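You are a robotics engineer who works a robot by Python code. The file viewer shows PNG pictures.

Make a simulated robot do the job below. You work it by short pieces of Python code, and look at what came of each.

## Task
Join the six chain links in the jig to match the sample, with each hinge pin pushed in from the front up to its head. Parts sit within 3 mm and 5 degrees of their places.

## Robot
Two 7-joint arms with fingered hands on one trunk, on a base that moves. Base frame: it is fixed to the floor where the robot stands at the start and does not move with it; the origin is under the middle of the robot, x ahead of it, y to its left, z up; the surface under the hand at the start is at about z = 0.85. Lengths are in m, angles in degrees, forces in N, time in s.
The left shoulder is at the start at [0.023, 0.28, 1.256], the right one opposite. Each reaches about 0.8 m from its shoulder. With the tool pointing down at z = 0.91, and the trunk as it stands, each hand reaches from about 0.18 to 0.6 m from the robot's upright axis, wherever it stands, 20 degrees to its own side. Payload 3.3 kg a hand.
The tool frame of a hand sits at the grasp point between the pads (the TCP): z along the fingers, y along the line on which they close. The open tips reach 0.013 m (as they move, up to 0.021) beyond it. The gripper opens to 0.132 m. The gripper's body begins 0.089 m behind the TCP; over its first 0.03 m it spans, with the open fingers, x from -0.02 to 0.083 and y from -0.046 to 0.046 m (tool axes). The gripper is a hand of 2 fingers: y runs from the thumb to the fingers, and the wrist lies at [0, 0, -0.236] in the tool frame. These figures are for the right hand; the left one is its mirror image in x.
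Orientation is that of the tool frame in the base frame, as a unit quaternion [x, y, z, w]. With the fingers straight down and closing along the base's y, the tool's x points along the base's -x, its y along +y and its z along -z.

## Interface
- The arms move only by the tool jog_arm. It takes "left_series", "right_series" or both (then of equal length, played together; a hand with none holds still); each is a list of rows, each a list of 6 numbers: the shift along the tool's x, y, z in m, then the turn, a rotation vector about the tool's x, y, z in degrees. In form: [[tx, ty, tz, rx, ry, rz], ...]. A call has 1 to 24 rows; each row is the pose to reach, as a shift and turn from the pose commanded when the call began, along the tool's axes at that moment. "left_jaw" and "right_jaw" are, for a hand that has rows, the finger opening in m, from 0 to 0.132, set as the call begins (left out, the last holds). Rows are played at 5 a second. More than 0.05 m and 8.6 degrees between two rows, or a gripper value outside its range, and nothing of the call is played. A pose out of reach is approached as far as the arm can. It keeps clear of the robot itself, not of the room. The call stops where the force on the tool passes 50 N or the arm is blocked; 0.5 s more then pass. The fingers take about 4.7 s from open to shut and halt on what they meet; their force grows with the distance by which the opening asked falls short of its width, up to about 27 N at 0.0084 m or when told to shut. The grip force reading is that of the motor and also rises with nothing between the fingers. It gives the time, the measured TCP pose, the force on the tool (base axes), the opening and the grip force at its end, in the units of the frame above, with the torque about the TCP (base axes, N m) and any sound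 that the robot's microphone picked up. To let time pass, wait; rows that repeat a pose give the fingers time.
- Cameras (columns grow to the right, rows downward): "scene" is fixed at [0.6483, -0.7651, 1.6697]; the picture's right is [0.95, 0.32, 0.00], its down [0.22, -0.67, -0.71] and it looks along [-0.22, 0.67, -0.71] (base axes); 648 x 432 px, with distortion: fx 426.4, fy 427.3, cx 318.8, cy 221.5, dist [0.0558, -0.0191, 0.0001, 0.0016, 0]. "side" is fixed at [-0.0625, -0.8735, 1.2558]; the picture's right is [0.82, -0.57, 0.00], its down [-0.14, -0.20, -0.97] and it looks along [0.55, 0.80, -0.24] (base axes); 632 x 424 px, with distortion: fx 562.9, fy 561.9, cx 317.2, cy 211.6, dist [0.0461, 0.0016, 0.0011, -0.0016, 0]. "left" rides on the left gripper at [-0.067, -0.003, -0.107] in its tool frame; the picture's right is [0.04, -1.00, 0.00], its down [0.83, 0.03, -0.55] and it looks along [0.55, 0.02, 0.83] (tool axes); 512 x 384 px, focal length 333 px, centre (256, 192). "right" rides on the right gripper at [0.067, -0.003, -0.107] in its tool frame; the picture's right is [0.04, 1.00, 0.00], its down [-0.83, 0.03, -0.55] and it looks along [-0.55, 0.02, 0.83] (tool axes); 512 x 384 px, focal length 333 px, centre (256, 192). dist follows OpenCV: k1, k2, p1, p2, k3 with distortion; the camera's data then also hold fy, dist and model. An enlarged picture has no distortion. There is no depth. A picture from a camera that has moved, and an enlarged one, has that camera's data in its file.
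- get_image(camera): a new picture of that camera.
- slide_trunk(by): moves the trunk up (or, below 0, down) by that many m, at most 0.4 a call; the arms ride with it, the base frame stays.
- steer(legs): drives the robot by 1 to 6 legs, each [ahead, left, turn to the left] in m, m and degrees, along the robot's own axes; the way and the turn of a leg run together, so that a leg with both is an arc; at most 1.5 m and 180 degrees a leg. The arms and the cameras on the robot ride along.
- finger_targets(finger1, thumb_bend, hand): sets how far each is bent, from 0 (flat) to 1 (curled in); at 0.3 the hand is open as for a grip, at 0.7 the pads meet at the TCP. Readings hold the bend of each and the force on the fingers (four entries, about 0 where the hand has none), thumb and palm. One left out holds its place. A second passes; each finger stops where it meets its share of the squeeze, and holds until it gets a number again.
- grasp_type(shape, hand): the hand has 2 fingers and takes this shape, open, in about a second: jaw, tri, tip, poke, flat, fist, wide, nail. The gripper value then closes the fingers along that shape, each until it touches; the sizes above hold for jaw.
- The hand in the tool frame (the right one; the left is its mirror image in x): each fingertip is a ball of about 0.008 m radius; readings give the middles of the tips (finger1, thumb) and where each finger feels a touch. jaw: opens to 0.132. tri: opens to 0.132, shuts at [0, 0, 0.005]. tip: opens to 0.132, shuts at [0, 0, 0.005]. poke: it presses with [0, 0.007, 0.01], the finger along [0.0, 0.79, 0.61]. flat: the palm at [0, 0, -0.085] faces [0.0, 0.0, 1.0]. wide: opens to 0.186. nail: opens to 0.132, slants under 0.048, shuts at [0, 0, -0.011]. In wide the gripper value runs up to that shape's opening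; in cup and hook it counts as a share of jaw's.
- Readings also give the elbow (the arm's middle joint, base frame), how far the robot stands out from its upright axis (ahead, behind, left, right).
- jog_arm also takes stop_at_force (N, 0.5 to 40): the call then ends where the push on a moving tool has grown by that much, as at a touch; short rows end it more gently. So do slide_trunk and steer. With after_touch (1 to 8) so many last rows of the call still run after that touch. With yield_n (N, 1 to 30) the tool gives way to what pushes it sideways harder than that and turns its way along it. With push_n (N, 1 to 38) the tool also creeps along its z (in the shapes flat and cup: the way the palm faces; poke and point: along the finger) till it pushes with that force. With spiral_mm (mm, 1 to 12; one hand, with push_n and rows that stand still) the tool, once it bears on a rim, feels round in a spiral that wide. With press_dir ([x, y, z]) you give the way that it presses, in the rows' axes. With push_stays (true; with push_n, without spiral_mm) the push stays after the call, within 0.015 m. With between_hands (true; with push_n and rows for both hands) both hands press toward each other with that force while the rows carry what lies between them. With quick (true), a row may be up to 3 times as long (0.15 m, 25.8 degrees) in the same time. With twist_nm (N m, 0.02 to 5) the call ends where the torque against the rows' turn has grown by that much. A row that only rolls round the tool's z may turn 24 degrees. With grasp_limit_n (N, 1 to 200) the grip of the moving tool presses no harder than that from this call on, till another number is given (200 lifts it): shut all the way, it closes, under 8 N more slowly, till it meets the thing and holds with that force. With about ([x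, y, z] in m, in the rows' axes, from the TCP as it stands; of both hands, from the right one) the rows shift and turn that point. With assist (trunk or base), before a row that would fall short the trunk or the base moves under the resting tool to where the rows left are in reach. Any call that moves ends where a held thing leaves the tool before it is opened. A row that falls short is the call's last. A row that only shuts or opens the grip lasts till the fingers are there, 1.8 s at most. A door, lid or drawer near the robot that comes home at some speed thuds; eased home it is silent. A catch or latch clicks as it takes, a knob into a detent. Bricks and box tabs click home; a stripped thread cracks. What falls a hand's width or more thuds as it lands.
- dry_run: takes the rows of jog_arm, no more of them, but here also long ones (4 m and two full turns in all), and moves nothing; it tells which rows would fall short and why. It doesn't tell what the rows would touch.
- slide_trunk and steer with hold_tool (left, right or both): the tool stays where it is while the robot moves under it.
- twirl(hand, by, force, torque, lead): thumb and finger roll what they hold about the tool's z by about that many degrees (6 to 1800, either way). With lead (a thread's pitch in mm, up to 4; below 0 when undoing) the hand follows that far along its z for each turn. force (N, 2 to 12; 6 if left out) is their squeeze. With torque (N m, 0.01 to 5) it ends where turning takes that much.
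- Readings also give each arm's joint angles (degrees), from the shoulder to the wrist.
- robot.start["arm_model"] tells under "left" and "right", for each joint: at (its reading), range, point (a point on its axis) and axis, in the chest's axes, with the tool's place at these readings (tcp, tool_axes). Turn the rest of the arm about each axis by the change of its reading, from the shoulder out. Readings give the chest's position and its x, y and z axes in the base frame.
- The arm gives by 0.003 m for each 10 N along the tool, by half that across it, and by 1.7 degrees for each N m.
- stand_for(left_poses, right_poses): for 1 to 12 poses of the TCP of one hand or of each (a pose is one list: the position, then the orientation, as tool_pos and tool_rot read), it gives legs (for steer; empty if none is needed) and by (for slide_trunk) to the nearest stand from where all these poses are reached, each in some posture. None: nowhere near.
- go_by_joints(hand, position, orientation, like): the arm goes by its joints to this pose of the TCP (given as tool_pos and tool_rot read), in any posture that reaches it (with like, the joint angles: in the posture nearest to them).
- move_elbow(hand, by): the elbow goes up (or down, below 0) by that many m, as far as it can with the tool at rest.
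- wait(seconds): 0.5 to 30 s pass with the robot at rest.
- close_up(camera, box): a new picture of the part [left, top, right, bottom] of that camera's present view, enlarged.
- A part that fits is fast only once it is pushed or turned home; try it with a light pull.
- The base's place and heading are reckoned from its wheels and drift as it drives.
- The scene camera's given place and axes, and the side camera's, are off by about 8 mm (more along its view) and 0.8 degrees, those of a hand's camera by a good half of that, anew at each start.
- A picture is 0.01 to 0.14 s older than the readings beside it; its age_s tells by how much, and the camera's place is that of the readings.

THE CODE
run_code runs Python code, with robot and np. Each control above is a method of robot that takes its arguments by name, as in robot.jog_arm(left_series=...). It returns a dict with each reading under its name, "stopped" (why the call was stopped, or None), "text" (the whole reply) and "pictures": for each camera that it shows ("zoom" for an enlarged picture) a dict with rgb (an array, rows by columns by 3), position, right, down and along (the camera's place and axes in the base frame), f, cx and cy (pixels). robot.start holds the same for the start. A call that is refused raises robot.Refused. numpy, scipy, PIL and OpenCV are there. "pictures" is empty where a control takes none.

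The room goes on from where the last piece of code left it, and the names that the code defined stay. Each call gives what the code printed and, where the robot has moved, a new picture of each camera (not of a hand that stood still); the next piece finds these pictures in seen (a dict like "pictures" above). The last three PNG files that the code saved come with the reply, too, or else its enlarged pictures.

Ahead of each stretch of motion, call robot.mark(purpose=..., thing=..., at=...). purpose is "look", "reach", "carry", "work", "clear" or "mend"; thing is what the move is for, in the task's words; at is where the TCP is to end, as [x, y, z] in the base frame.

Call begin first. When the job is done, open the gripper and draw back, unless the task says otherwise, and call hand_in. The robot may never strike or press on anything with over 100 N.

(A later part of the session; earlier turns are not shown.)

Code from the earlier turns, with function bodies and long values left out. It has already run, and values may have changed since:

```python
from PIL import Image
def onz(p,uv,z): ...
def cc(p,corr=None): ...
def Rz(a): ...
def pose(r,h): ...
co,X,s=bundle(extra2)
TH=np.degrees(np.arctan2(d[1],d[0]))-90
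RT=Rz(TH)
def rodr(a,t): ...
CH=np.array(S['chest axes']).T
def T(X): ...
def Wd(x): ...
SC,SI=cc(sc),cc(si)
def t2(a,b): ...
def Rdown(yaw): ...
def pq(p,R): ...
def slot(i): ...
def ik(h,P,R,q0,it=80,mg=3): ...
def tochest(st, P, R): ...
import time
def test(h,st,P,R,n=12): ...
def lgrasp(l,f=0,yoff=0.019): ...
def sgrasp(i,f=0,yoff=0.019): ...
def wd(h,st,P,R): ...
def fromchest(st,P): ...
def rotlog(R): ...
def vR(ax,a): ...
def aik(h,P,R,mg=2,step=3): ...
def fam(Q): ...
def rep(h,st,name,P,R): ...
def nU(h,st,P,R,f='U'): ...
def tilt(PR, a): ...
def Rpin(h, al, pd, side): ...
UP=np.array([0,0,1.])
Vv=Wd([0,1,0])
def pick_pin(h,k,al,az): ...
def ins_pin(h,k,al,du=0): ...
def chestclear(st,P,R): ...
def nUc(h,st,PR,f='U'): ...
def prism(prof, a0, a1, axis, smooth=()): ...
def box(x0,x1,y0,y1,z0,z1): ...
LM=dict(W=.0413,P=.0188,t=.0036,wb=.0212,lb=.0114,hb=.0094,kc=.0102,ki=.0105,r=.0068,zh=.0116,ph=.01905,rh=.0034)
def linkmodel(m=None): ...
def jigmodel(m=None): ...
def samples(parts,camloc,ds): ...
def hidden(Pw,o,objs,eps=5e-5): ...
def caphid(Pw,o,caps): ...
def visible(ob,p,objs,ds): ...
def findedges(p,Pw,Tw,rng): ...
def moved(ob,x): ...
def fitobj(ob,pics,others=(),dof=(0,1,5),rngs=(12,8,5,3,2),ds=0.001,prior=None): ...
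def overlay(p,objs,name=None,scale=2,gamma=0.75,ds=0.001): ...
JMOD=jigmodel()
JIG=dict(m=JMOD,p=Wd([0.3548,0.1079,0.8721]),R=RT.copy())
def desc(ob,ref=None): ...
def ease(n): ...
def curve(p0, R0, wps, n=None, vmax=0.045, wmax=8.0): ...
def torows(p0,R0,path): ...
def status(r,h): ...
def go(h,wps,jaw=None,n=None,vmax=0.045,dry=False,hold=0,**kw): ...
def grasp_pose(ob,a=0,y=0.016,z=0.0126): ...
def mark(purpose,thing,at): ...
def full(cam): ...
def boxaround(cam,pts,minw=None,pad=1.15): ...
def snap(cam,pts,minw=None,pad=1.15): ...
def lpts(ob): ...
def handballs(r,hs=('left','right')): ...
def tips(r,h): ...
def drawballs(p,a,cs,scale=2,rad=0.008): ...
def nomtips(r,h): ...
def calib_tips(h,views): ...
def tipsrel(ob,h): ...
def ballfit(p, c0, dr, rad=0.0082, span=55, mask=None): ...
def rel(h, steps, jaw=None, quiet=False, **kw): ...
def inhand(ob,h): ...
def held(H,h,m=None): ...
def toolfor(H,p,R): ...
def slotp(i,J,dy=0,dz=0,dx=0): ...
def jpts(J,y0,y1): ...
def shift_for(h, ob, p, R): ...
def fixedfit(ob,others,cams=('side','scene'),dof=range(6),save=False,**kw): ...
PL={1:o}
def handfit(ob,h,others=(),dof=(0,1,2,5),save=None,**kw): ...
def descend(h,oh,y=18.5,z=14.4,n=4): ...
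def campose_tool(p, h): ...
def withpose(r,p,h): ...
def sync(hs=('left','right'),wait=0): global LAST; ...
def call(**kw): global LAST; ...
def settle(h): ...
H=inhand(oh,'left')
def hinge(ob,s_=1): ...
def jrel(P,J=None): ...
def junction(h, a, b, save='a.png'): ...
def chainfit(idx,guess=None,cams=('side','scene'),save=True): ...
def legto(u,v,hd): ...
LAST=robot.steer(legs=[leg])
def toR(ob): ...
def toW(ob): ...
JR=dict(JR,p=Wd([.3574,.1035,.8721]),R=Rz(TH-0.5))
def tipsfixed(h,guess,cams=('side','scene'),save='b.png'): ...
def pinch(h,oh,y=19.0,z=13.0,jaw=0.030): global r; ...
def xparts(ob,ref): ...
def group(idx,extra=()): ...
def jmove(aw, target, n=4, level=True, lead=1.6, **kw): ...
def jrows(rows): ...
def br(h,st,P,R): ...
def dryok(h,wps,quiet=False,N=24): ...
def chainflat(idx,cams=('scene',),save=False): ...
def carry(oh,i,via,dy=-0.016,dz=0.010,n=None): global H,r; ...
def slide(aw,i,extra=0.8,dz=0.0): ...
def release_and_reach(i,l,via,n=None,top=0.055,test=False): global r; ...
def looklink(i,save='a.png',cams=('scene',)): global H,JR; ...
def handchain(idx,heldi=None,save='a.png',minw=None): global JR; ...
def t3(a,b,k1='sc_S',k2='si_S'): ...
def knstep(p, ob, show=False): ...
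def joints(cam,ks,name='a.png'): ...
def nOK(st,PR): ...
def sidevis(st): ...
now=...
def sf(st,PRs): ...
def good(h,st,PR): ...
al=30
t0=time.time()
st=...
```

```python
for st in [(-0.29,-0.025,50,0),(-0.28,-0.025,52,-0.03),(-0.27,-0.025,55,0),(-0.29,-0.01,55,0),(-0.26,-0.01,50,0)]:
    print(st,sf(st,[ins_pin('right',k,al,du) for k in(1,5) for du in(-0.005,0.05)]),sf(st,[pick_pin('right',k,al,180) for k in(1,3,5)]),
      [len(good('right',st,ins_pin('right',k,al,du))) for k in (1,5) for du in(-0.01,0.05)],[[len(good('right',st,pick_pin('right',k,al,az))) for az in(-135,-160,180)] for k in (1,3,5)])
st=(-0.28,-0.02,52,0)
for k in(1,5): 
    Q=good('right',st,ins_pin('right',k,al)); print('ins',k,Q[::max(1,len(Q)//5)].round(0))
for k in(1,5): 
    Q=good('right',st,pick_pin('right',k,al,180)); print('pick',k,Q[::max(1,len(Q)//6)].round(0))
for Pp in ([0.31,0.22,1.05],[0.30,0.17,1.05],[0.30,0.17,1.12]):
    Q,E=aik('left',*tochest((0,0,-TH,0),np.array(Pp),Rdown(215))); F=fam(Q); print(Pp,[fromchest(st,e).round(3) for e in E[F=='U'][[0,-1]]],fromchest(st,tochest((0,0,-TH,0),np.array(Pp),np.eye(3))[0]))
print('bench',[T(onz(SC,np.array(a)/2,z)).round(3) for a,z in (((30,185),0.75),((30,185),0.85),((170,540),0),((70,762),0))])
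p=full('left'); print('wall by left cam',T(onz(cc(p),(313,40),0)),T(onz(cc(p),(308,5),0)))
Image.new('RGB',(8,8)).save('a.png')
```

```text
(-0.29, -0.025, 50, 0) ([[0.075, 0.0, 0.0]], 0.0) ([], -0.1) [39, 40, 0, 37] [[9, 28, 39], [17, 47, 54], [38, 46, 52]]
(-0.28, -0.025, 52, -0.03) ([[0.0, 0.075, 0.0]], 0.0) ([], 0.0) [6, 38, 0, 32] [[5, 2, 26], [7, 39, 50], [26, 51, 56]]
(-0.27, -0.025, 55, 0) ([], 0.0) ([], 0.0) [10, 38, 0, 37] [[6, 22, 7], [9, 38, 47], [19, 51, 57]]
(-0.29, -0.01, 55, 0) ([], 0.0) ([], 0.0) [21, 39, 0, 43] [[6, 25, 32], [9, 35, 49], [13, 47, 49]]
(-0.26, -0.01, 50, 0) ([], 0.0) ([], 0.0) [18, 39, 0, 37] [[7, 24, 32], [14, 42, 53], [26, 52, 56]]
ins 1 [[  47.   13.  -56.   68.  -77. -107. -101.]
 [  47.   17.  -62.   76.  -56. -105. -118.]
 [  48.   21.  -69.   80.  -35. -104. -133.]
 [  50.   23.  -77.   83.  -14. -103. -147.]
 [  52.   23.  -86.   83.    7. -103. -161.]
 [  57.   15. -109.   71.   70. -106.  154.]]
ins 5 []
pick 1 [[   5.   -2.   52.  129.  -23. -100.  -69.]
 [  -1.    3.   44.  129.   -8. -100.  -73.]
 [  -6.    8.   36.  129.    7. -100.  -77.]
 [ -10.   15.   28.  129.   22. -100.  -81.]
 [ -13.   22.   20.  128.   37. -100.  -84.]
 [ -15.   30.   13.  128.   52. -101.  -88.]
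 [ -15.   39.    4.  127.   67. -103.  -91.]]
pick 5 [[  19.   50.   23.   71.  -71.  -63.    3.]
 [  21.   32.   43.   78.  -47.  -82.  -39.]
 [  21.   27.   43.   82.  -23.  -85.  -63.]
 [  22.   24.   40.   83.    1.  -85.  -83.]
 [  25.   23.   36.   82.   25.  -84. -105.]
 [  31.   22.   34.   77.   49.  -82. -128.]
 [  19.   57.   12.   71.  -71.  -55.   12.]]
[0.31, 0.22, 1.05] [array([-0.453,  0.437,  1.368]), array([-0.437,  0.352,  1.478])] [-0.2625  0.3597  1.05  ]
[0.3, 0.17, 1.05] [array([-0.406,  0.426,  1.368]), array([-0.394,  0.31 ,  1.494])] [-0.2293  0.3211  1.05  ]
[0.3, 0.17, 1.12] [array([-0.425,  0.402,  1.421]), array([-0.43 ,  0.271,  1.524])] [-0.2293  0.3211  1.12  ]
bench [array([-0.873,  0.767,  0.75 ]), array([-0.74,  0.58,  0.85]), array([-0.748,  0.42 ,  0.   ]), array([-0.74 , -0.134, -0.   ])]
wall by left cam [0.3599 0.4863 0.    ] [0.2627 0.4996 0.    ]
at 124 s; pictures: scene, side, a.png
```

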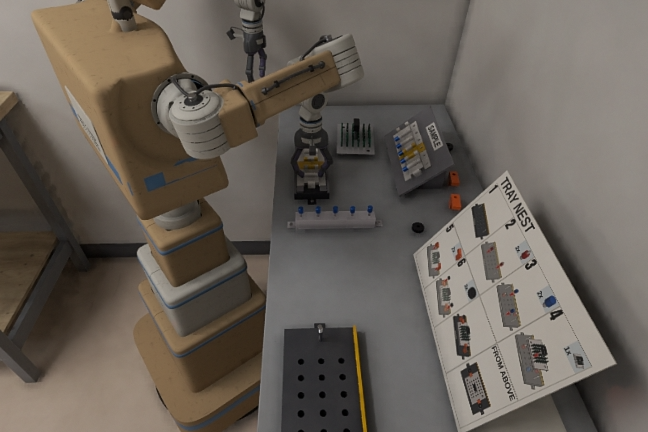

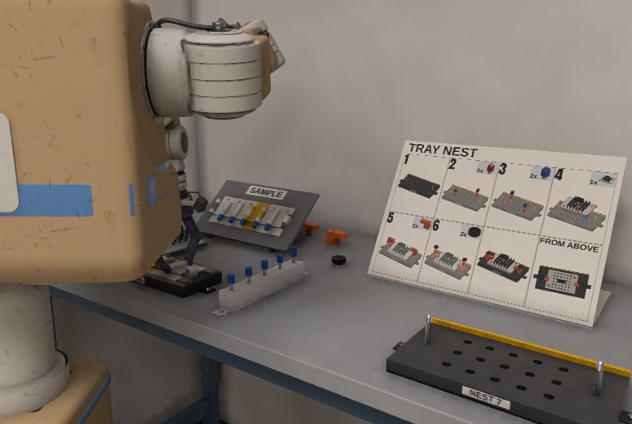

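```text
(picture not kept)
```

```python
p0,R0=pose(LAST,'right')
mark('clear','chain link',p0+[0,0,0.1])
r=rel('right',[[0,0,0.3],[0,0,0.6],[0,0,1.5],[0,0,2.5]],jaw=0.052)
assert LAST['right_grip_width']>0.045
sync()
p0,R0=pose(LAST,'right'); pl0,Rl0=pose(LAST,'left')
x_,y_,a_=LAST['robot x, y, heading']; Pl=Rz(a_)@[0.30,0.17,1.11]+[x_,y_,0]
Pr=p0+Wd([0.04,-0.10,0.10])
pr_=curve(p0,R0,[(p0+[0,0,.05],R0),(Pr,R0)],n=8); pl_=curve(pl0,Rl0,[(Pl,Rl0)],n=len(pr_))
a=dict(right_series=torows(p0,R0,pr_),left_series=torows(pl0,Rl0,pl_)); t=robot.dry_run(**a)['text']; print(t); assert t.startswith('every')
r=call(**a); status(r,'right'); status(r,'left'); sync(wait=.3)
e=Rz(-a_)@(np.array(LAST['left_elbow'])-[x_,y_,0]); print('left elbow then',Rz(50)@e+[-.3,-.04,0])
print(legto(-0.30,-0.045,49.5))
```

```text
right t 126.2 stop None T [357.3  30.8 891.2] F(T) [0.6 0.5 0.5] w 0.0494 g 0.1 q [100.3, 6.1, -119.3, 93.2, -63.6, 9.4, 32.1] elb [ 0.402 -0.132  1.291]
    ["right joints allow a turn about the tool's z of: [150.0, -210.0]"]
    moved [1.1 1.4 2.2] ff [0.0, 0.1, 0.0, 0.1, 0.0, 0.0] None tq [0.02 0.   0.  ]
every row is in reach
left fingertips at the last pose, as now bent (base frame): [[0.039, 0.23, 1.105], [0.038, 0.298, 1.105]]
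right fingertips at the last pose, as now bent (base frame): [[0.365, 0.061, 0.986], [0.429, 0.083, 0.986]]
right t 128.7 stop None T [397.  -71.2 989.7] F(T) [-0.3 -0.3  0.1] w 0.0528 g 0.0 q [115.7, 29.2, -115.2, 115.6, -71.9, 15.6, 29.4] elb [ 0.432 -0.251  1.357]
    ["left joints allow a turn about the tool's z of: [220.0, -120.0]", "right joints allow a turn about the tool's z of: [140.0, -200.0]"]
left t 128.7 stop None T [ 127.7  232.5 1110.9] F(T) [ 0.5 -0.2  0.1] w 0.051 g 0.0 q [136.6, 22.9, -106.9, 123.0, -68.1, 36.0, 46.2] elb [-0.049  0.351  1.45 ]
    ["left joints allow a turn about the tool's z of: [220.0, -120.0]", "right joints allow a turn about the tool's z of: [140.0, -200.0]"]
left elbow then [-0.4376  0.3663  1.4498]
[-0.1851664059020762, 0.2114132708550634, 14.58208124032825]
at 129 s; pictures: scene, right, left, side
```

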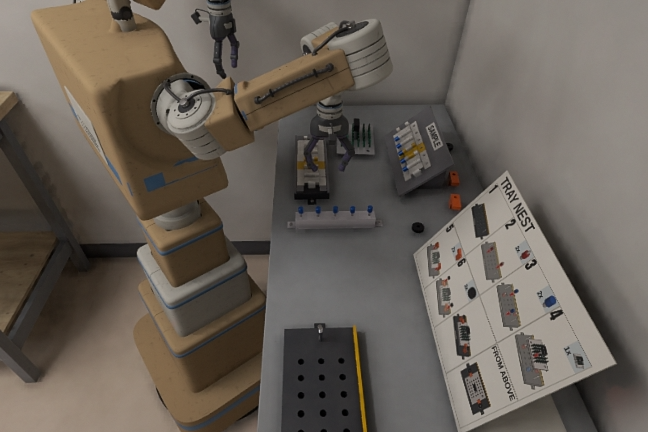

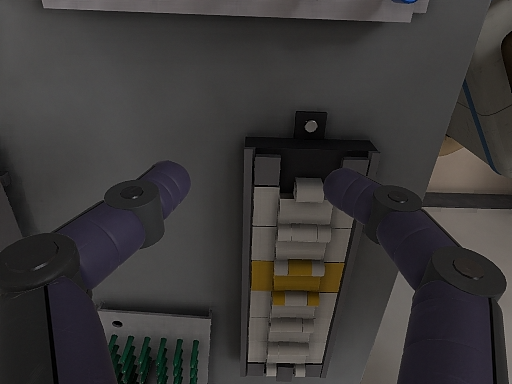

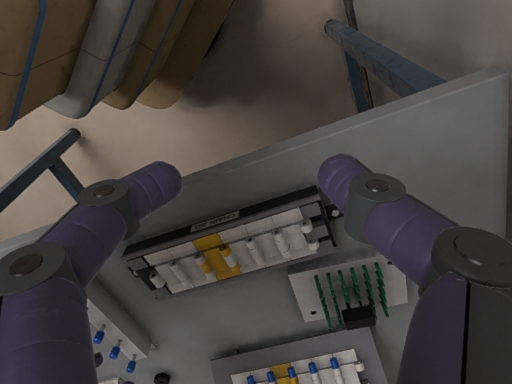

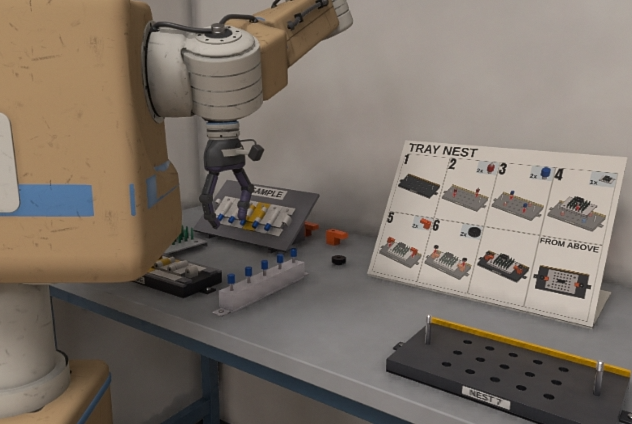

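```python
PL[6]=dict(PL[6],p=JIG['p']+RT@[-.0003,-.0935,-.00015],R=RT)
J=fitobj(dict(JR,m=group(list(PL))),[cc(snap('right',jpts(JR,-.145,.145)))],dof=range(6),rngs=(8,5,3,2),ds=0.002); JR=dict(J,m=JMOD); print(desc(J))
joints('right',[1,2,3,4,5],'b.png')
mark('reach','hinge pin',X['p1'])
LAST=robot.steer(legs=[legto(-0.30,-0.045,49.5)]); print(LAST['stopped'],LAST['robot x, y, heading']); sync(wait=0.5)
print(T([*LAST['robot x, y, heading'][:2],0]),T(LAST['left_elbow']),T(LAST['left_tool_pos']),T(LAST['right_tool_pos']))
chainflat([1,2,3],cams=('side','scene')); chainflat([4,5,6],cams=('side','scene'))
p=cc(snap('side',jpts(JIG,-.125,.125),pad=1.05)); overlay(p,[],'a.png',scale=2)
```

```text
T(mm) [356.16 103.44 873.54] rpy [ 0.01  0.42 -0.62] (2669, 0.43)
joint 1 [-0.4  -1.39]
joint 2 [-0.54 -0.67]
joint 3 [ 0.   -0.22]
joint 4 [0.06 0.03]
joint 5 [-0.15 -0.08]
None [-0.2622, -0.1484, 70.8]
[-0.2974 -0.0483  0.    ] [-0.4368  0.3592  1.4512] [-0.2335  0.2949  1.1083] [0.1057 0.0721 0.9884]
1 rel(mm) [ 0.1  96.02 -0.15] rpy [0.   0.   0.29] (853, 0.47)
2 rel(mm) [ 0.3  58.33 -0.15] rpy [0.   0.   0.14] (746, 0.49)
3 rel(mm) [-0.08 20.85 -0.15] rpy [0.   0.   0.07] (750, 0.47)
4 rel(mm) [ -0.25 -16.95  -0.15] rpy [0.   0.   0.65] (879, 0.5)
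5 rel(mm) [  0.12 -55.04  -0.15] rpy [ 0.    0.   -0.26] (861, 0.52)
6 rel(mm) [  0.25 -93.02  -0.15] rpy [ 0.    0.   -0.14] (898, 0.51)
at 131 s; pictures: scene, right, left, side, b.png, a.png
```

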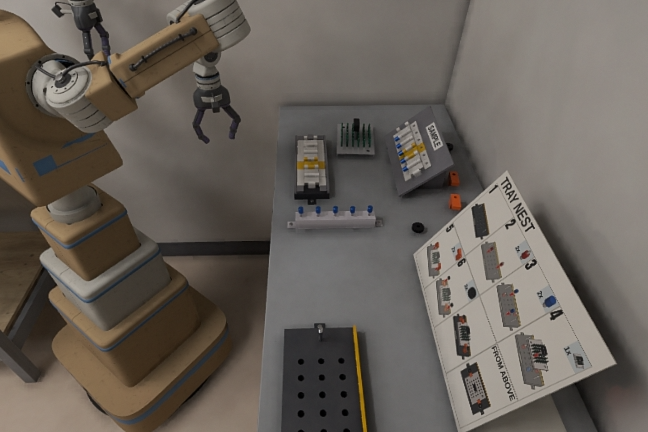

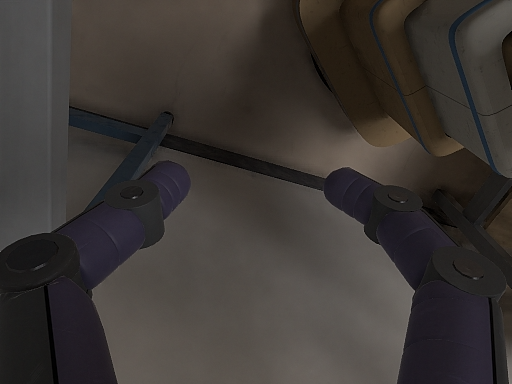

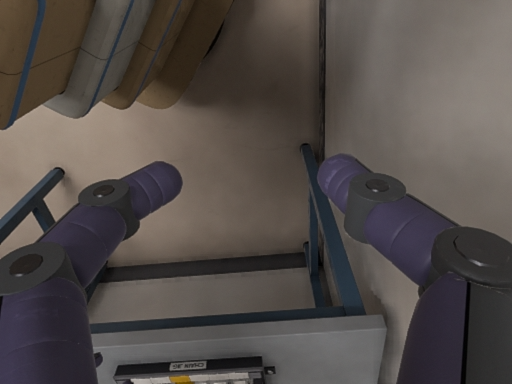

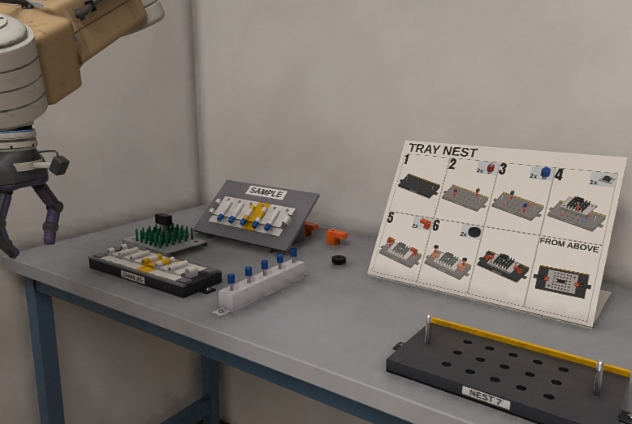

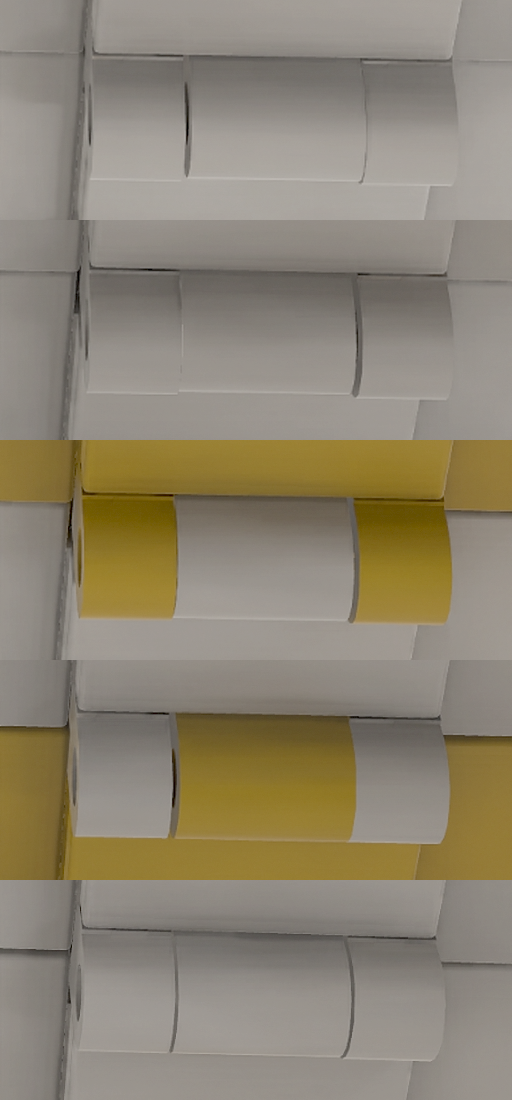

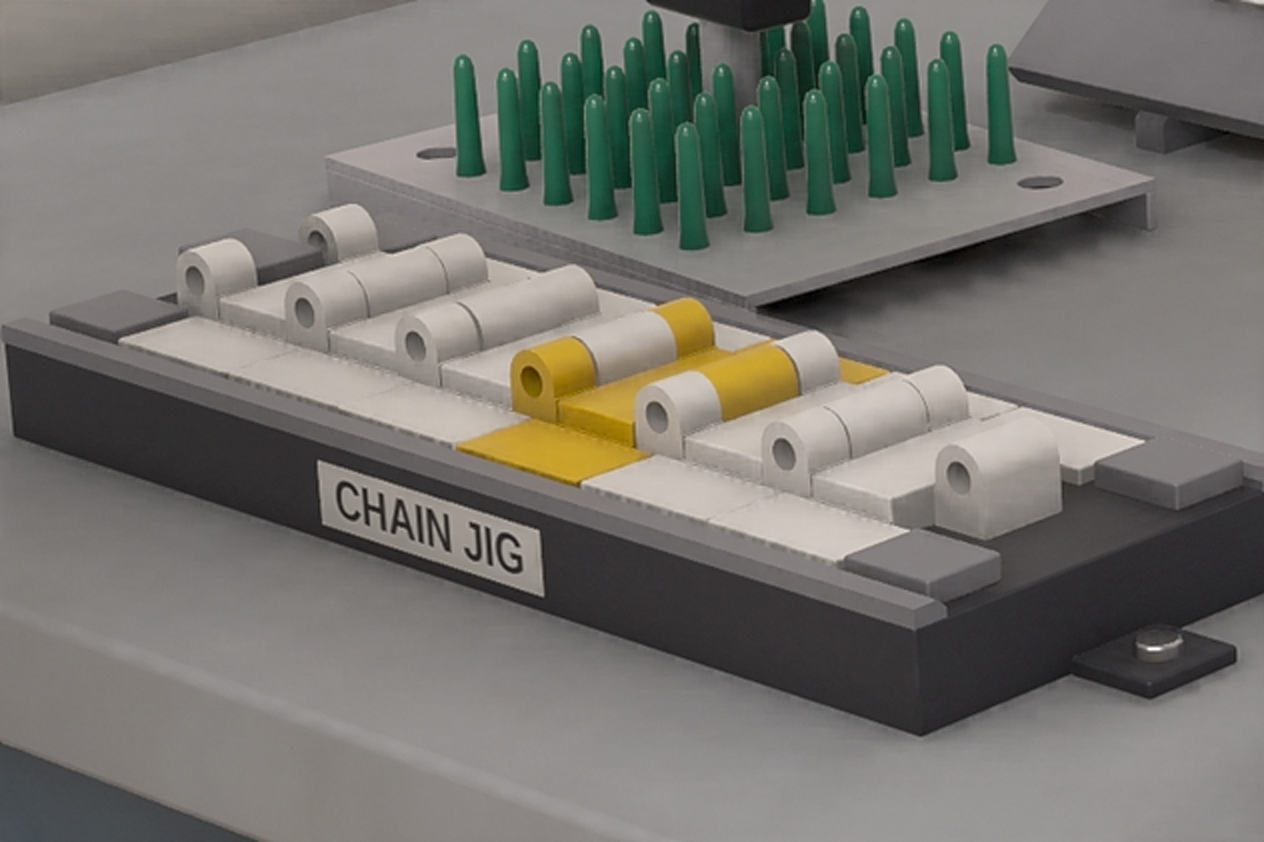

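```python
tr=[c for c,_ in nomtips(LAST,'right')]
g=[toW(dict(p=c,R=np.eye(3)))['p'] for c in tr]
p=cc(snap('left',jpts(JR,-.145,.145))); J=fitobj(dict(JR,m=group(list(PL)),R=Rz(TH-.65),p=np.r_[JR['p'][:2],.8725]),[p],dof=(0,1,5),rngs=(25,16,10,6,4,3,2),ds=0.003); print('left cam',desc(J))
JR=dict(J,m=JMOD); g=[toW(dict(p=c,R=np.eye(3)))['p'] for c in tr]
tf=tipsfixed('right',g); tf=tipsfixed('right',tf); print([T(a-b)*1000 for a,b in zip(tf,g)])
overlay(p,[J],'a.png',ds=.004)
```

```text
left cam T(mm) [357.22 105.54 872.5 ] rpy [ 0.    0.   -0.75] (630, 0.49)
   resid [2.2126 2.2126]
   resid [0.2319 0.2319]
   resid [1.9951 1.9951]
   resid [0.1908 0.1908]
[array([-2.3366, -3.4893,  3.2384]), array([-4.5137,  2.5815,  2.0257])]
at 131 s; pictures: b.png, a.png
```

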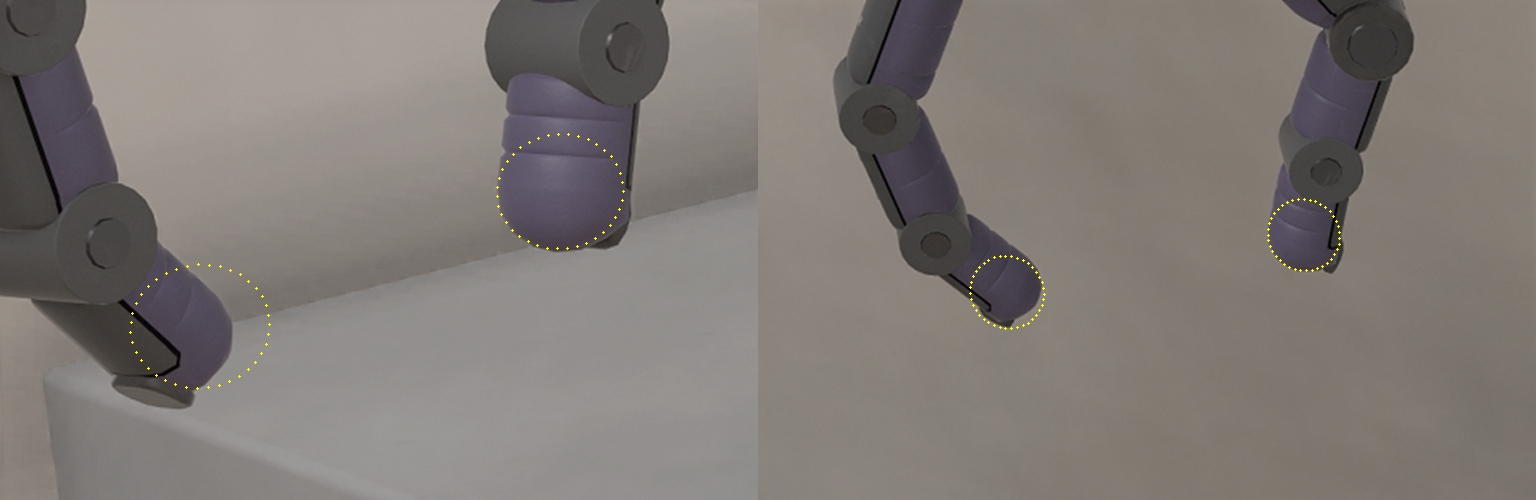

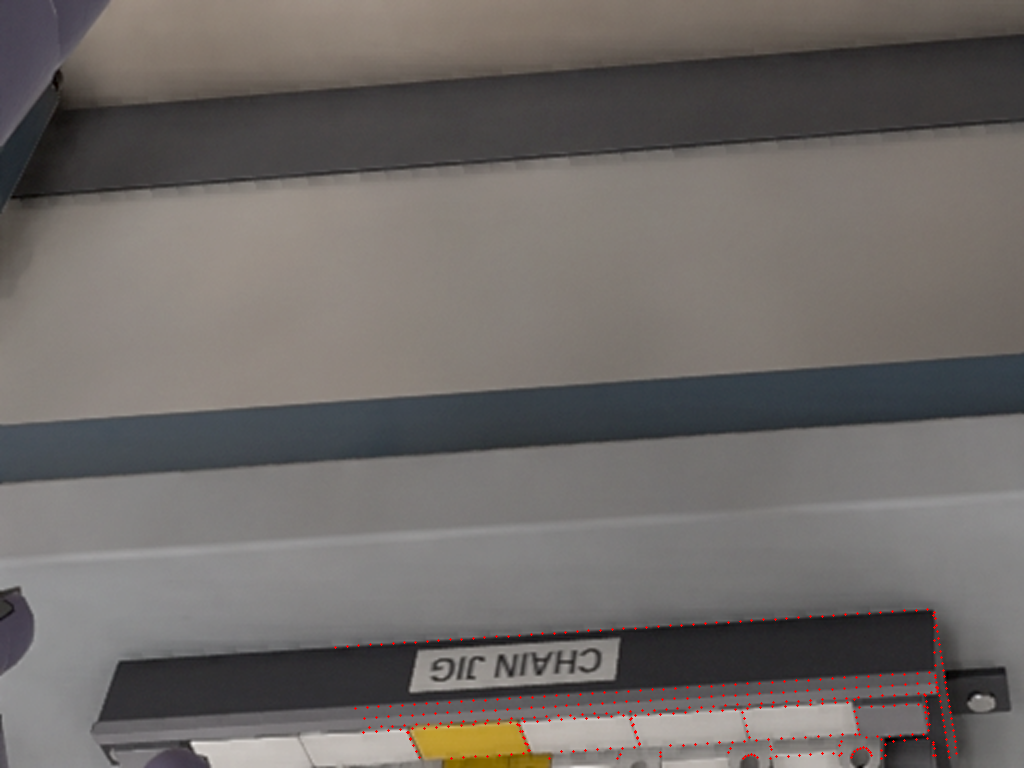

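```python
JR=dict(JR,p=Wd([.3605,.1035,.8718]),R=Rz(TH-0.7))
def cyl(r,x0,x1,sil=True,n=32):
    k=prism([(r*np.cos(a),r*np.sin(a)) for a in np.arange(n)*2*np.pi/n],x0,x1,0,range(n))
    if not sil: k['S']=[]
    return k
PM=dict(rh=.00645,lh=.0153,rs=.00305,L=.0445,lt=.002,rt=.002)
def pinmodel():
    g=type('o',(),PM); return [cyl(g.rh,-g.lh+.001,0),cyl(g.rh-.001,-g.lh,-g.lh+.0015,False),cyl(g.rs,-.001,g.L-g.lt),cyl(g.rt,g.L-g.lt-.001,g.L,False)]
PMOD=pinmodel()
RACK=dict(m=[box(-.1048,.1048,-.0158,.0158,-.0338,0)],p=Wd([.4146,-.1373,.8843]),R=RT.copy())
RPIN=RT@np.array([[0,0,1.],[0,1,0],[-1,0,0]])
PIN={k:dict(m=PMOD,p=X['p%d'%k]-[0,0,.0153],R=RPIN) for k in range(1,6)}
def ppts(ob,L=.045): return np.array([[x,y,z] for x in(-.017,L) for y in(-.007,.007) for z in(-.007,.007)])@ob['R'].T+ob['p']
for k in PIN:
    ps=[cc(snap(c,ppts(PIN[k],.016),minw=50)) for c in('side','scene')]
    PIN[k]=fitobj(PIN[k],ps,[RACK],dof=(0,1,2,4,5),rngs=(6,4,3,2),ds=0.0005); print(k,T(PIN[k]['p'])*1000,np.degrees(T(PIN[k]['R'][:,0])[:2]),PIN[k]['q'])
Image.fromarray(np.hstack([overlay(p,[PIN[5],RACK],None,scale=1.2)[:500] for p in ps])).save('a.png')
AL=32
def pin_grasp(k,az,back=0.0085,up=0.0012,al=None):
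    ob=toR(PIN[k]); side=JR['R']@Rz(az)@[1,0,0]; R=Rpin('right',al or AL,-UP,side)
    return ob['p']-ob['R'][:,0]*back+side*up-0.005*R[:,2],R
def hole(k): return hinge(PL[k+1])-PL[k+1]['R'][:,0]*LM['wb']
def pin_insert(k,gap,back=0.0085,up=0.0012,al=None):
    u_=JR['R'][:,0]; R=Rpin('right',al or AL,u_,UP); h=toR(dict(p=hole(k),R=RT))['p']
    return h-u_*(gap+back)+UP*up-0.005*R[:,2],R
def midR(Ra,Rb):
    z=Ra[:,2]+Rb[:,2]; z/=np.linalg.norm(z)
    xs=[]
    for R in(Ra,Rb):
        ax=np.cross(R[:,2],z); s_=np.linalg.norm(ax); xs.append(rodr(ax/s_,np.arcsin(s_))@R[:,0])
    x=np.cross(z,xs[1]-xs[0]); x/=np.linalg.norm(x)
    if x@Vv>0: x=-x
    return np.c_[x,np.cross(z,x),z]
def way_in(Pg,Rg,Pi,Ri):
    a=Pg+[0,0,0.05]; m=(a+Pi)/2; m[2]=0.975
    return [(a,Rg),(m,midR(Rg,Ri)),(Pi+Wd([-.008,-.01,.025]),Ri),(Pi,Ri)]
def drylong(wps):
    p0,R0=pose(LAST,'right'); return robot.dry_run(right_series=torows(p0,R0,wps))['text'].split('\n')[0]
for az in (-60,-135,-160,180):
    for k,j in((1,1),(3,3),(5,5)):
        Pg,Rg=pin_grasp(k,az); Pi,Ri=pin_insert(j,.052)
        print(az,k,j,drylong([(Pg+[0,0,.06],Rg),(Pg,Rg)]+way_in(Pg,Rg,Pi,Ri)+[pin_insert(j,-.01)])[:230])
```

```text
1 [ 324.6852 -137.2716  897.8157] [0.1931 0.2751] (522, 0.27)
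2 [ 369.6883 -137.1478  897.802 ] [0.2918 0.2551] (518, 0.3)
3 [ 414.6642 -137.081   897.7783] [0.2439 0.2079] (513, 0.43)
4 [ 459.4175 -138.2151  897.8682] [0.6891 1.8696] (511, 0.41)
5 [ 504.7521 -136.7624  897.6778] [0.4116 0.442 ] (516, 0.27)
-60 1 1 every row is in reach
-60 3 3 right hand would fall short: row 1, 2, 4, 5, 6, 7 (row 1: joint 3 at its end (1 is at the shoulder); short by 0.028 m and 3.0 degrees; another posture of the arm reaches the last pose; with assist the robot looks for a place from 
-60 5 5 right hand would fall short: row 1, 2, 3, 4, 5, 6, 7 (row 1: joint 3 at its end (1 is at the shoulder); short by 0.11 m and 9.0 degrees; another posture of the arm reaches the last pose; with assist the robot looks for a place fro
-135 1 1 every row is in reach
-135 3 3 right hand would fall short: row 5 (row 5: joint 3, 5 at its end (1 is at the shoulder); short by 0.007 m and 4.0 degrees; another posture of the arm reaches the last pose; with assist the robot looks for a place from which the ro
-135 5 5 right hand would fall short: row 5, 6, 7 (row 5: joint 3, 5 at its end (1 is at the shoulder); short by 0.049 m and 23.0 degrees; another posture of the arm reaches the last pose; with assist the robot looks for a place from which
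-160 1 1 every row is in reach
-160 3 3 right hand would fall short: row 5 (row 5: joint 3, 5 at its end (1 is at the shoulder); short by 0.01 m and 6.0 degrees; another posture of the arm reaches the last pose; with assist the robot looks for a place from which the row
-160 5 5 right hand would fall short: row 5, 6, 7 (row 5: joint 3, 5 at its end (1 is at the shoulder); short by 0.053 m and 29.0 degrees; another posture of the arm reaches the last pose; with assist the robot looks for a place from which
180 1 1 every row is in reach
180 3 3 right hand would fall short: row 5 (row 5: joint 3, 5 at its end (1 is at the shoulder); short by 0.009 m and 6.0 degrees; another posture of the arm reaches the last pose; with assist the robot looks for a place from which the ro
180 5 5 right hand would fall short: row 5, 6, 7 (row 5: joint 3, 5 at its end (1 is at the shoulder); short by 0.058 m and 33.0 degrees; another posture of the arm reaches the last pose; with assist the robot looks for a place from which
at 131 s; pictures: scene, side, a.png
```

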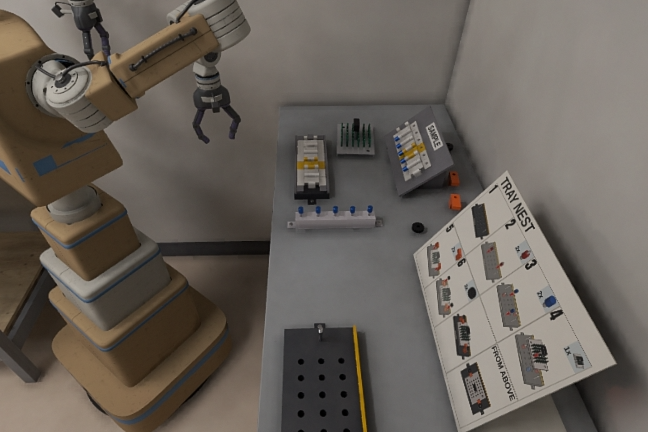

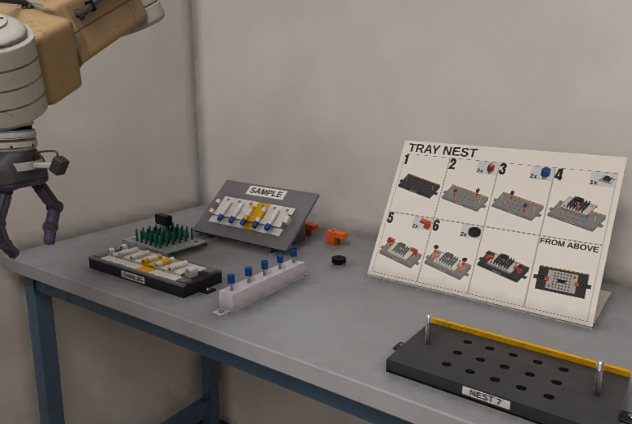

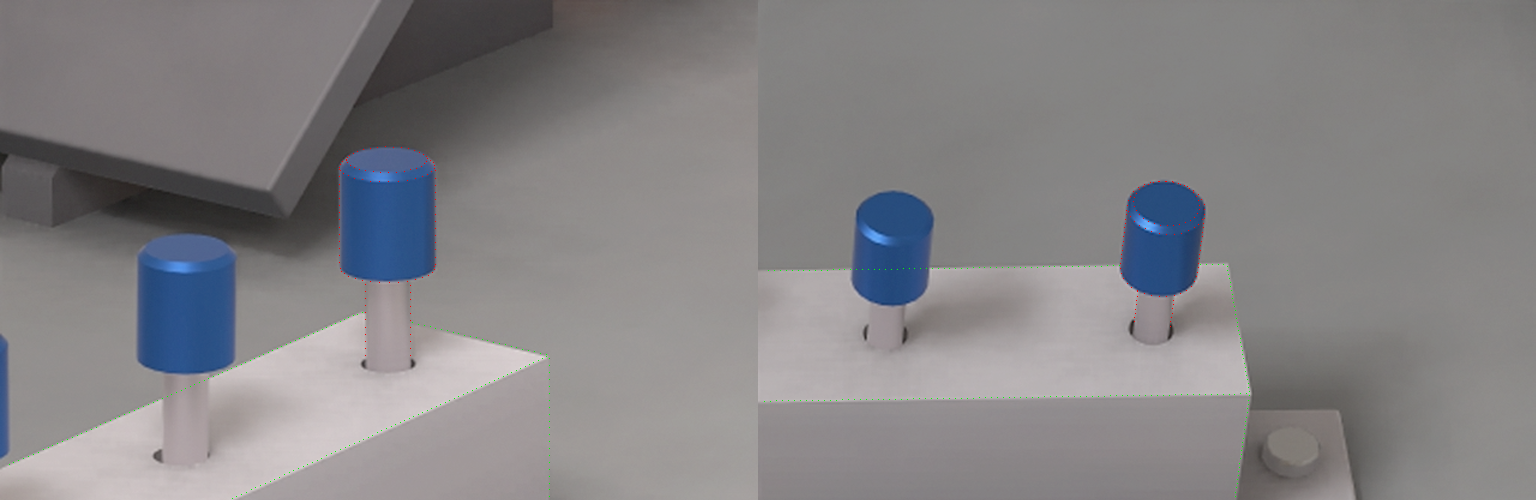

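```python
AZ=-140
Pg,Rg=pin_grasp(1,AZ)
w=[(Pg+Wd([-.015,0,.06]),Rg),(Pg+[0,0,.02],Rg)]
assert dryok('right',w)
mark('reach','hinge pin',Pg)
r=go('right',w,jaw=0.028); settle('right')
def lookrack(k,save='a.png'):
    # pose of rack+pins in the readings' frame, from the hand camera
    G=dict(RACK,m=RACK['m']+sum([xparts(PIN[j],RACK) for j in PIN],[])); g=toR(G); pk=toR(PIN[k])
    ps=[cc(snap('right',ppts(pk,.016),minw=260)),cc(snap('right',ppts(pk,.016),minw=130))]
    g=fitobj(g,ps[:1],dof=(0,1,2),rngs=(25,16,10,6),ds=0.001); g=fitobj(g,ps,dof=(0,1,2,5),rngs=(6,4,3,2),ds=0.001)
    print('rack',desc(g),'expected',desc(toR(G)))
    pk=dict(PIN[k],p=g['p']+g['R']@RT.T@(PIN[k]['p']-RACK['p']),R=g['R']@RT.T@PIN[k]['R'])
    t=np.array([c for c,_ in nomtips(LAST,'right')]); R=pose(LAST,'right')[1]
    side=R[:,0]*[1,1,0]; side/=np.linalg.norm(side); F=np.c_[side,R[:,1],UP]
    print('tips (side,close,up)',((t-pk['p'])@F*1000).round(2))
    tw=[RACK['p']+RT@g['R'].T@(c-g['p']) for c in t]
    if save:
        ims=[overlay(ps[0],[g],None,scale=1.1)[:420]]
        for cam in('side','scene'):
            p=cc(snap(cam,tw+[PIN[k]['p']],minw=50)); ims.append(drawballs(p,overlay(p,[],None,scale=1),tw,scale=1,rad=.0082)[:420,60:-60])
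        Image.fromarray(np.hstack(ims)).save(save)
    return pk,F,t.mean(0)
pk,F,c=lookrack(1)
```

```text
14 every row is in reach
right t 134.9 stop None T [ 322.8 -143.1  932.1] F(T) [ 0.4  0.1 -0.4] w 0.0286 g 0.2 q [116.9, 109.2, -123.9, 122.8, -55.5, -24.3, 16.8] elb [ 0.116 -0.432  1.208]
    ["right joints allow a turn about the tool's z of: [160.0, -190.0]"]
    err mm [-1.6  0.7  1.8] deg [ 0.17 -0.18 -0.04]
    settled 1 [ 321.8 -142.   931.5] by [-1.   1.1 -0.6]
rack T(mm) [ 416.93 -141.9   884.92] rpy [ 0.    0.   -0.48] (772, 0.44) expected T(mm) [ 417.3  -142.41  884.  ] rpy [ 0.   0.  -0.7] None
tips (side,close,up) [[  1.98  24.55  29.01]
 [  2.01 -19.35  29.05]]
at 135 s; pictures: scene, right, side, a.png
```

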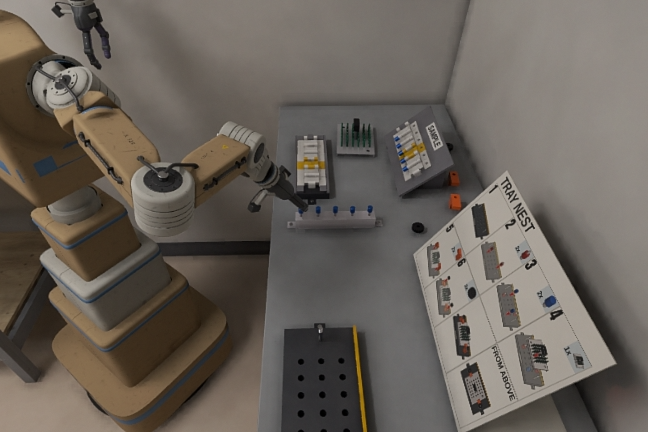

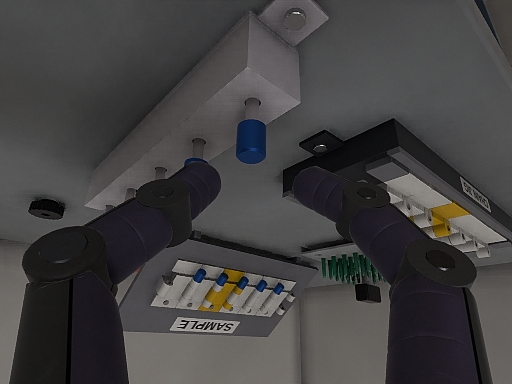

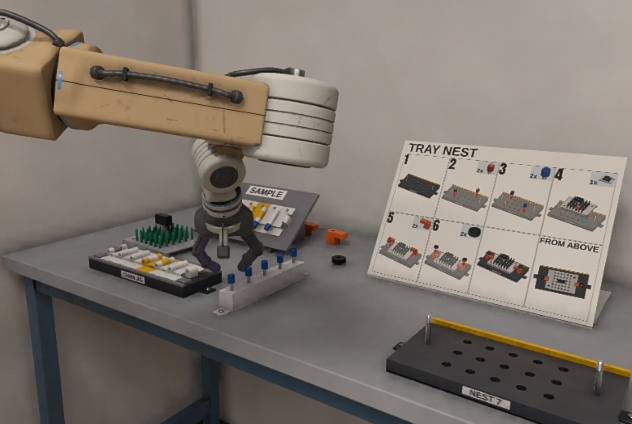

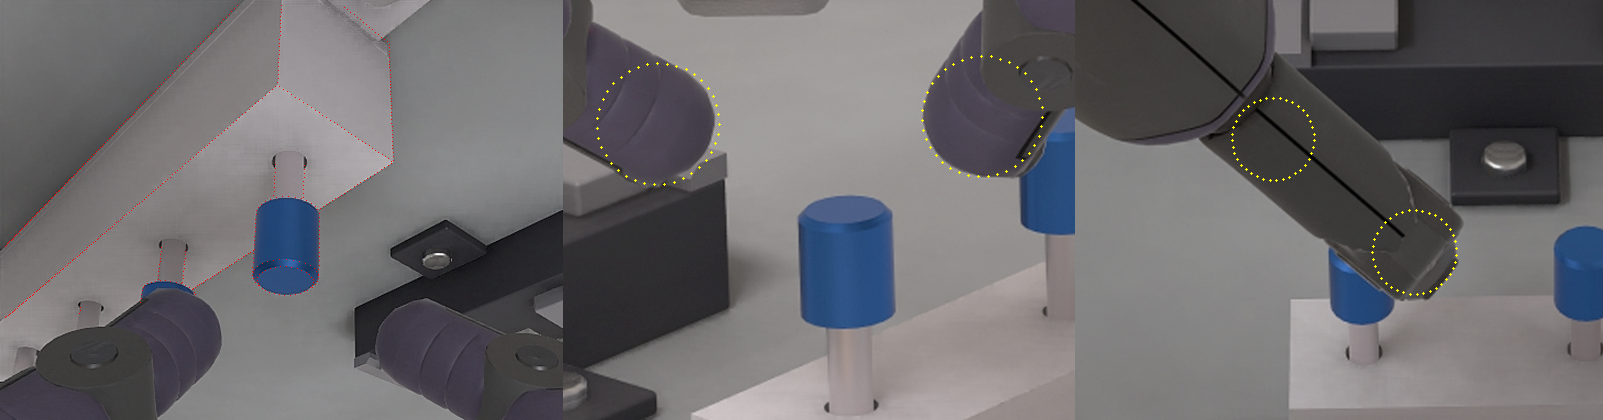

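```python
def pin_descend(pk,F,c,tgt=(1.5,0,8.5),n=4):
    d=T(pk['p']+F@np.array(tgt)/1000-c)*1000
    r=rel('right',[[d[0]*min(1,1.6*k),d[1]*min(1,1.6*k),d[2]*k] for k in ease(n)]); settle('right')
Pi,Ri=pin_insert(1,.052); assert dryok('right',[(Pg,Rg)]+way_in(Pg,Rg,Pi,Ri)+[pin_insert(1,-.012)])
pin_descend(pk,F,c)
pk,F,c=lookrack(1)
```

```text
32 every row is in reach
right t 135.9 stop None T [ 326.6 -145.2  911.4] F(T) [ 0.2  0.2 -0.1] w 0.0286 g 0.1 q [112.0, 107.5, -126.7, 120.3, -46.6, -24.6, 13.6] elb [ 0.117 -0.429  1.213]
    ["right joints allow a turn about the tool's z of: [160.0, -180.0]"]
    moved [  4.8  -3.3 -20.1] ff [0.1, 0.0, 0.0, 0.0, 0.0, 0.0] None tq [-0.02 -0.02 -0.03]
    settled 1 [ 324.9 -143.3  910.7] by [-1.7  1.9 -0.7]
rack T(mm) [ 417.21 -140.99  884.1 ] rpy [ 0.    0.   -0.49] (523, 0.26) expected T(mm) [ 417.3  -142.41  884.  ] rpy [ 0.   0.  -0.7] None
tips (side,close,up) [[  1.23  21.04   8.98]
 [  1.27 -22.86   9.04]]
at 136 s; pictures: scene, right, side, a.png
```

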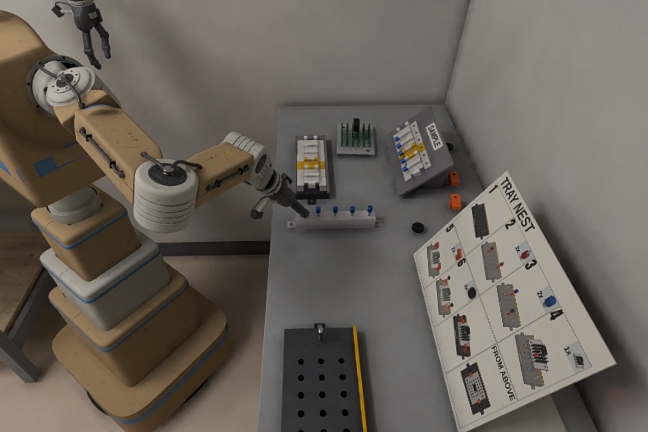

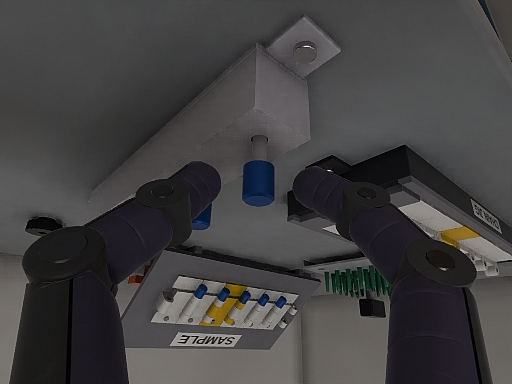

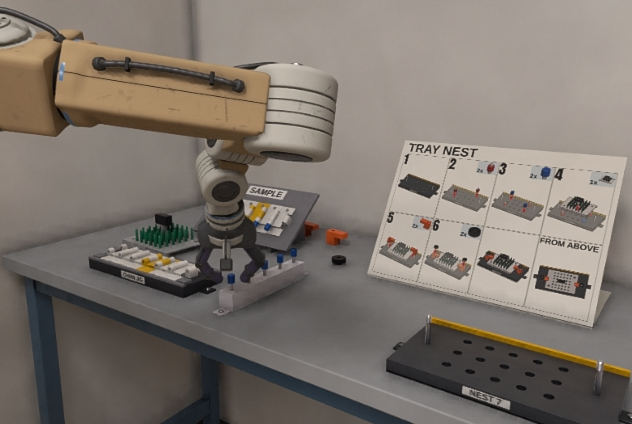

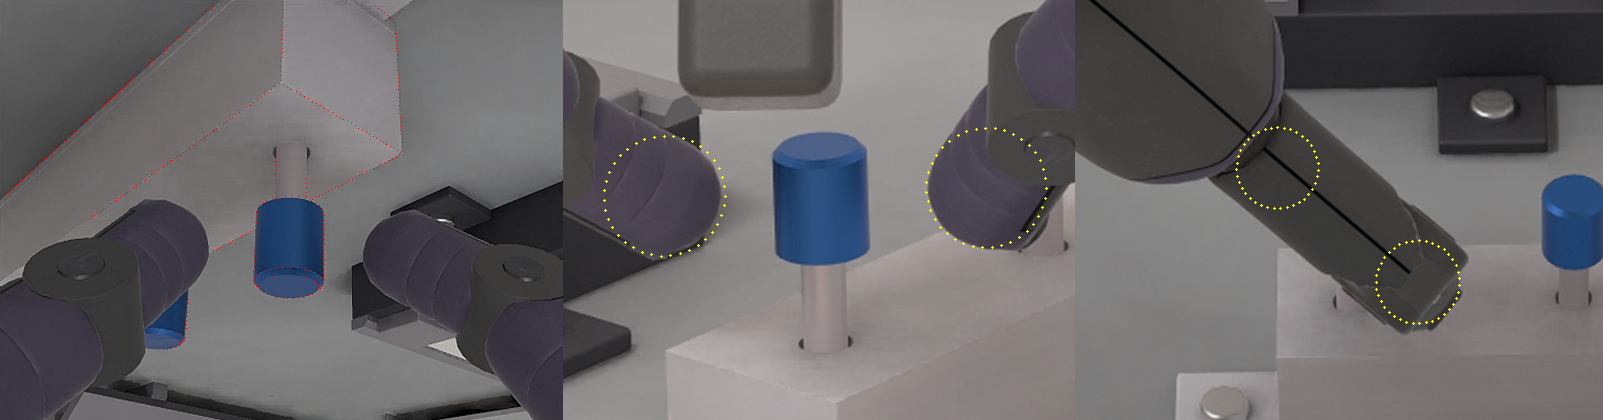

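```python
def pin_close(pk,F,c):
    global H
    e=((pk['p']-c)@F*1000)[1]; d=T(F[:,1]*e*0.7)
    r=rel('right',[d]*6,jaw=0.002); settle('right'); print(LAST['right_fingertips'])
    p=cc(snap('right',ppts(pk,.016),minw=130)); rk=toR(RACK)
    ph=fitobj(pk,[p],[rk],dof=(0,1,2,4,5),rngs=(14,8,5,3,2),ds=0.0005,prior=np.array([.002]*3+[.05]*3))
    t=np.array([c for c,_ in nomtips(LAST,'right')]); print('tips',((t-ph['p'])@F*1000).round(2),'axis',np.degrees(ph['R'][:,0]@F)[:2],ph['q'])
    ims=[overlay(p,[ph,rk],None,scale=1.1)[:420]]+[overlay(cc(snap(cam,[toW(pk)['p']],minw=50)),[],None,scale=1)[:420,60:-60] for cam in('side','scene')]
    Image.fromarray(np.hstack(ims)).save('a.png'); H=inhand(ph,'right'); return ph
ph=pin_close(pk,F,c)
```

```text
right t 138.3 stop None T [ 323.5 -146.2  911.4] F(T) [-5.9 -3.6  0. ] w 0.0081 g 27.3 q [111.9, 107.8, -126.7, 120.5, -46.9, -24.5, 13.7] elb [ 0.118 -0.434  1.216]
    ["right joints allow a turn about the tool's z of: [160.0, -180.0]"]
    moved [-1.4 -2.9  0.7] ff [21.2, 0.1, 0.1, 0.1, 21.3, 0.0] [[-0.0039, 0.0056, 0.0109], [-0.0054, -0.005, 0.0087]] tq [0.01 0.06 0.02]
    settled 1 [ 322.1 -145.7  909.7] by [-1.4  0.5 -1.7]
[[-0.0003, 0.0086, 0.0031], [0.0001, -0.0061, 0.0024]]
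tips [[ 5.88  7.37  7.29]
 [ 5.9  -7.33  7.29]] axis [-0.2431 -0.4654] (39, 0.4)
at 138 s; pictures: scene, right, side, a.png
```

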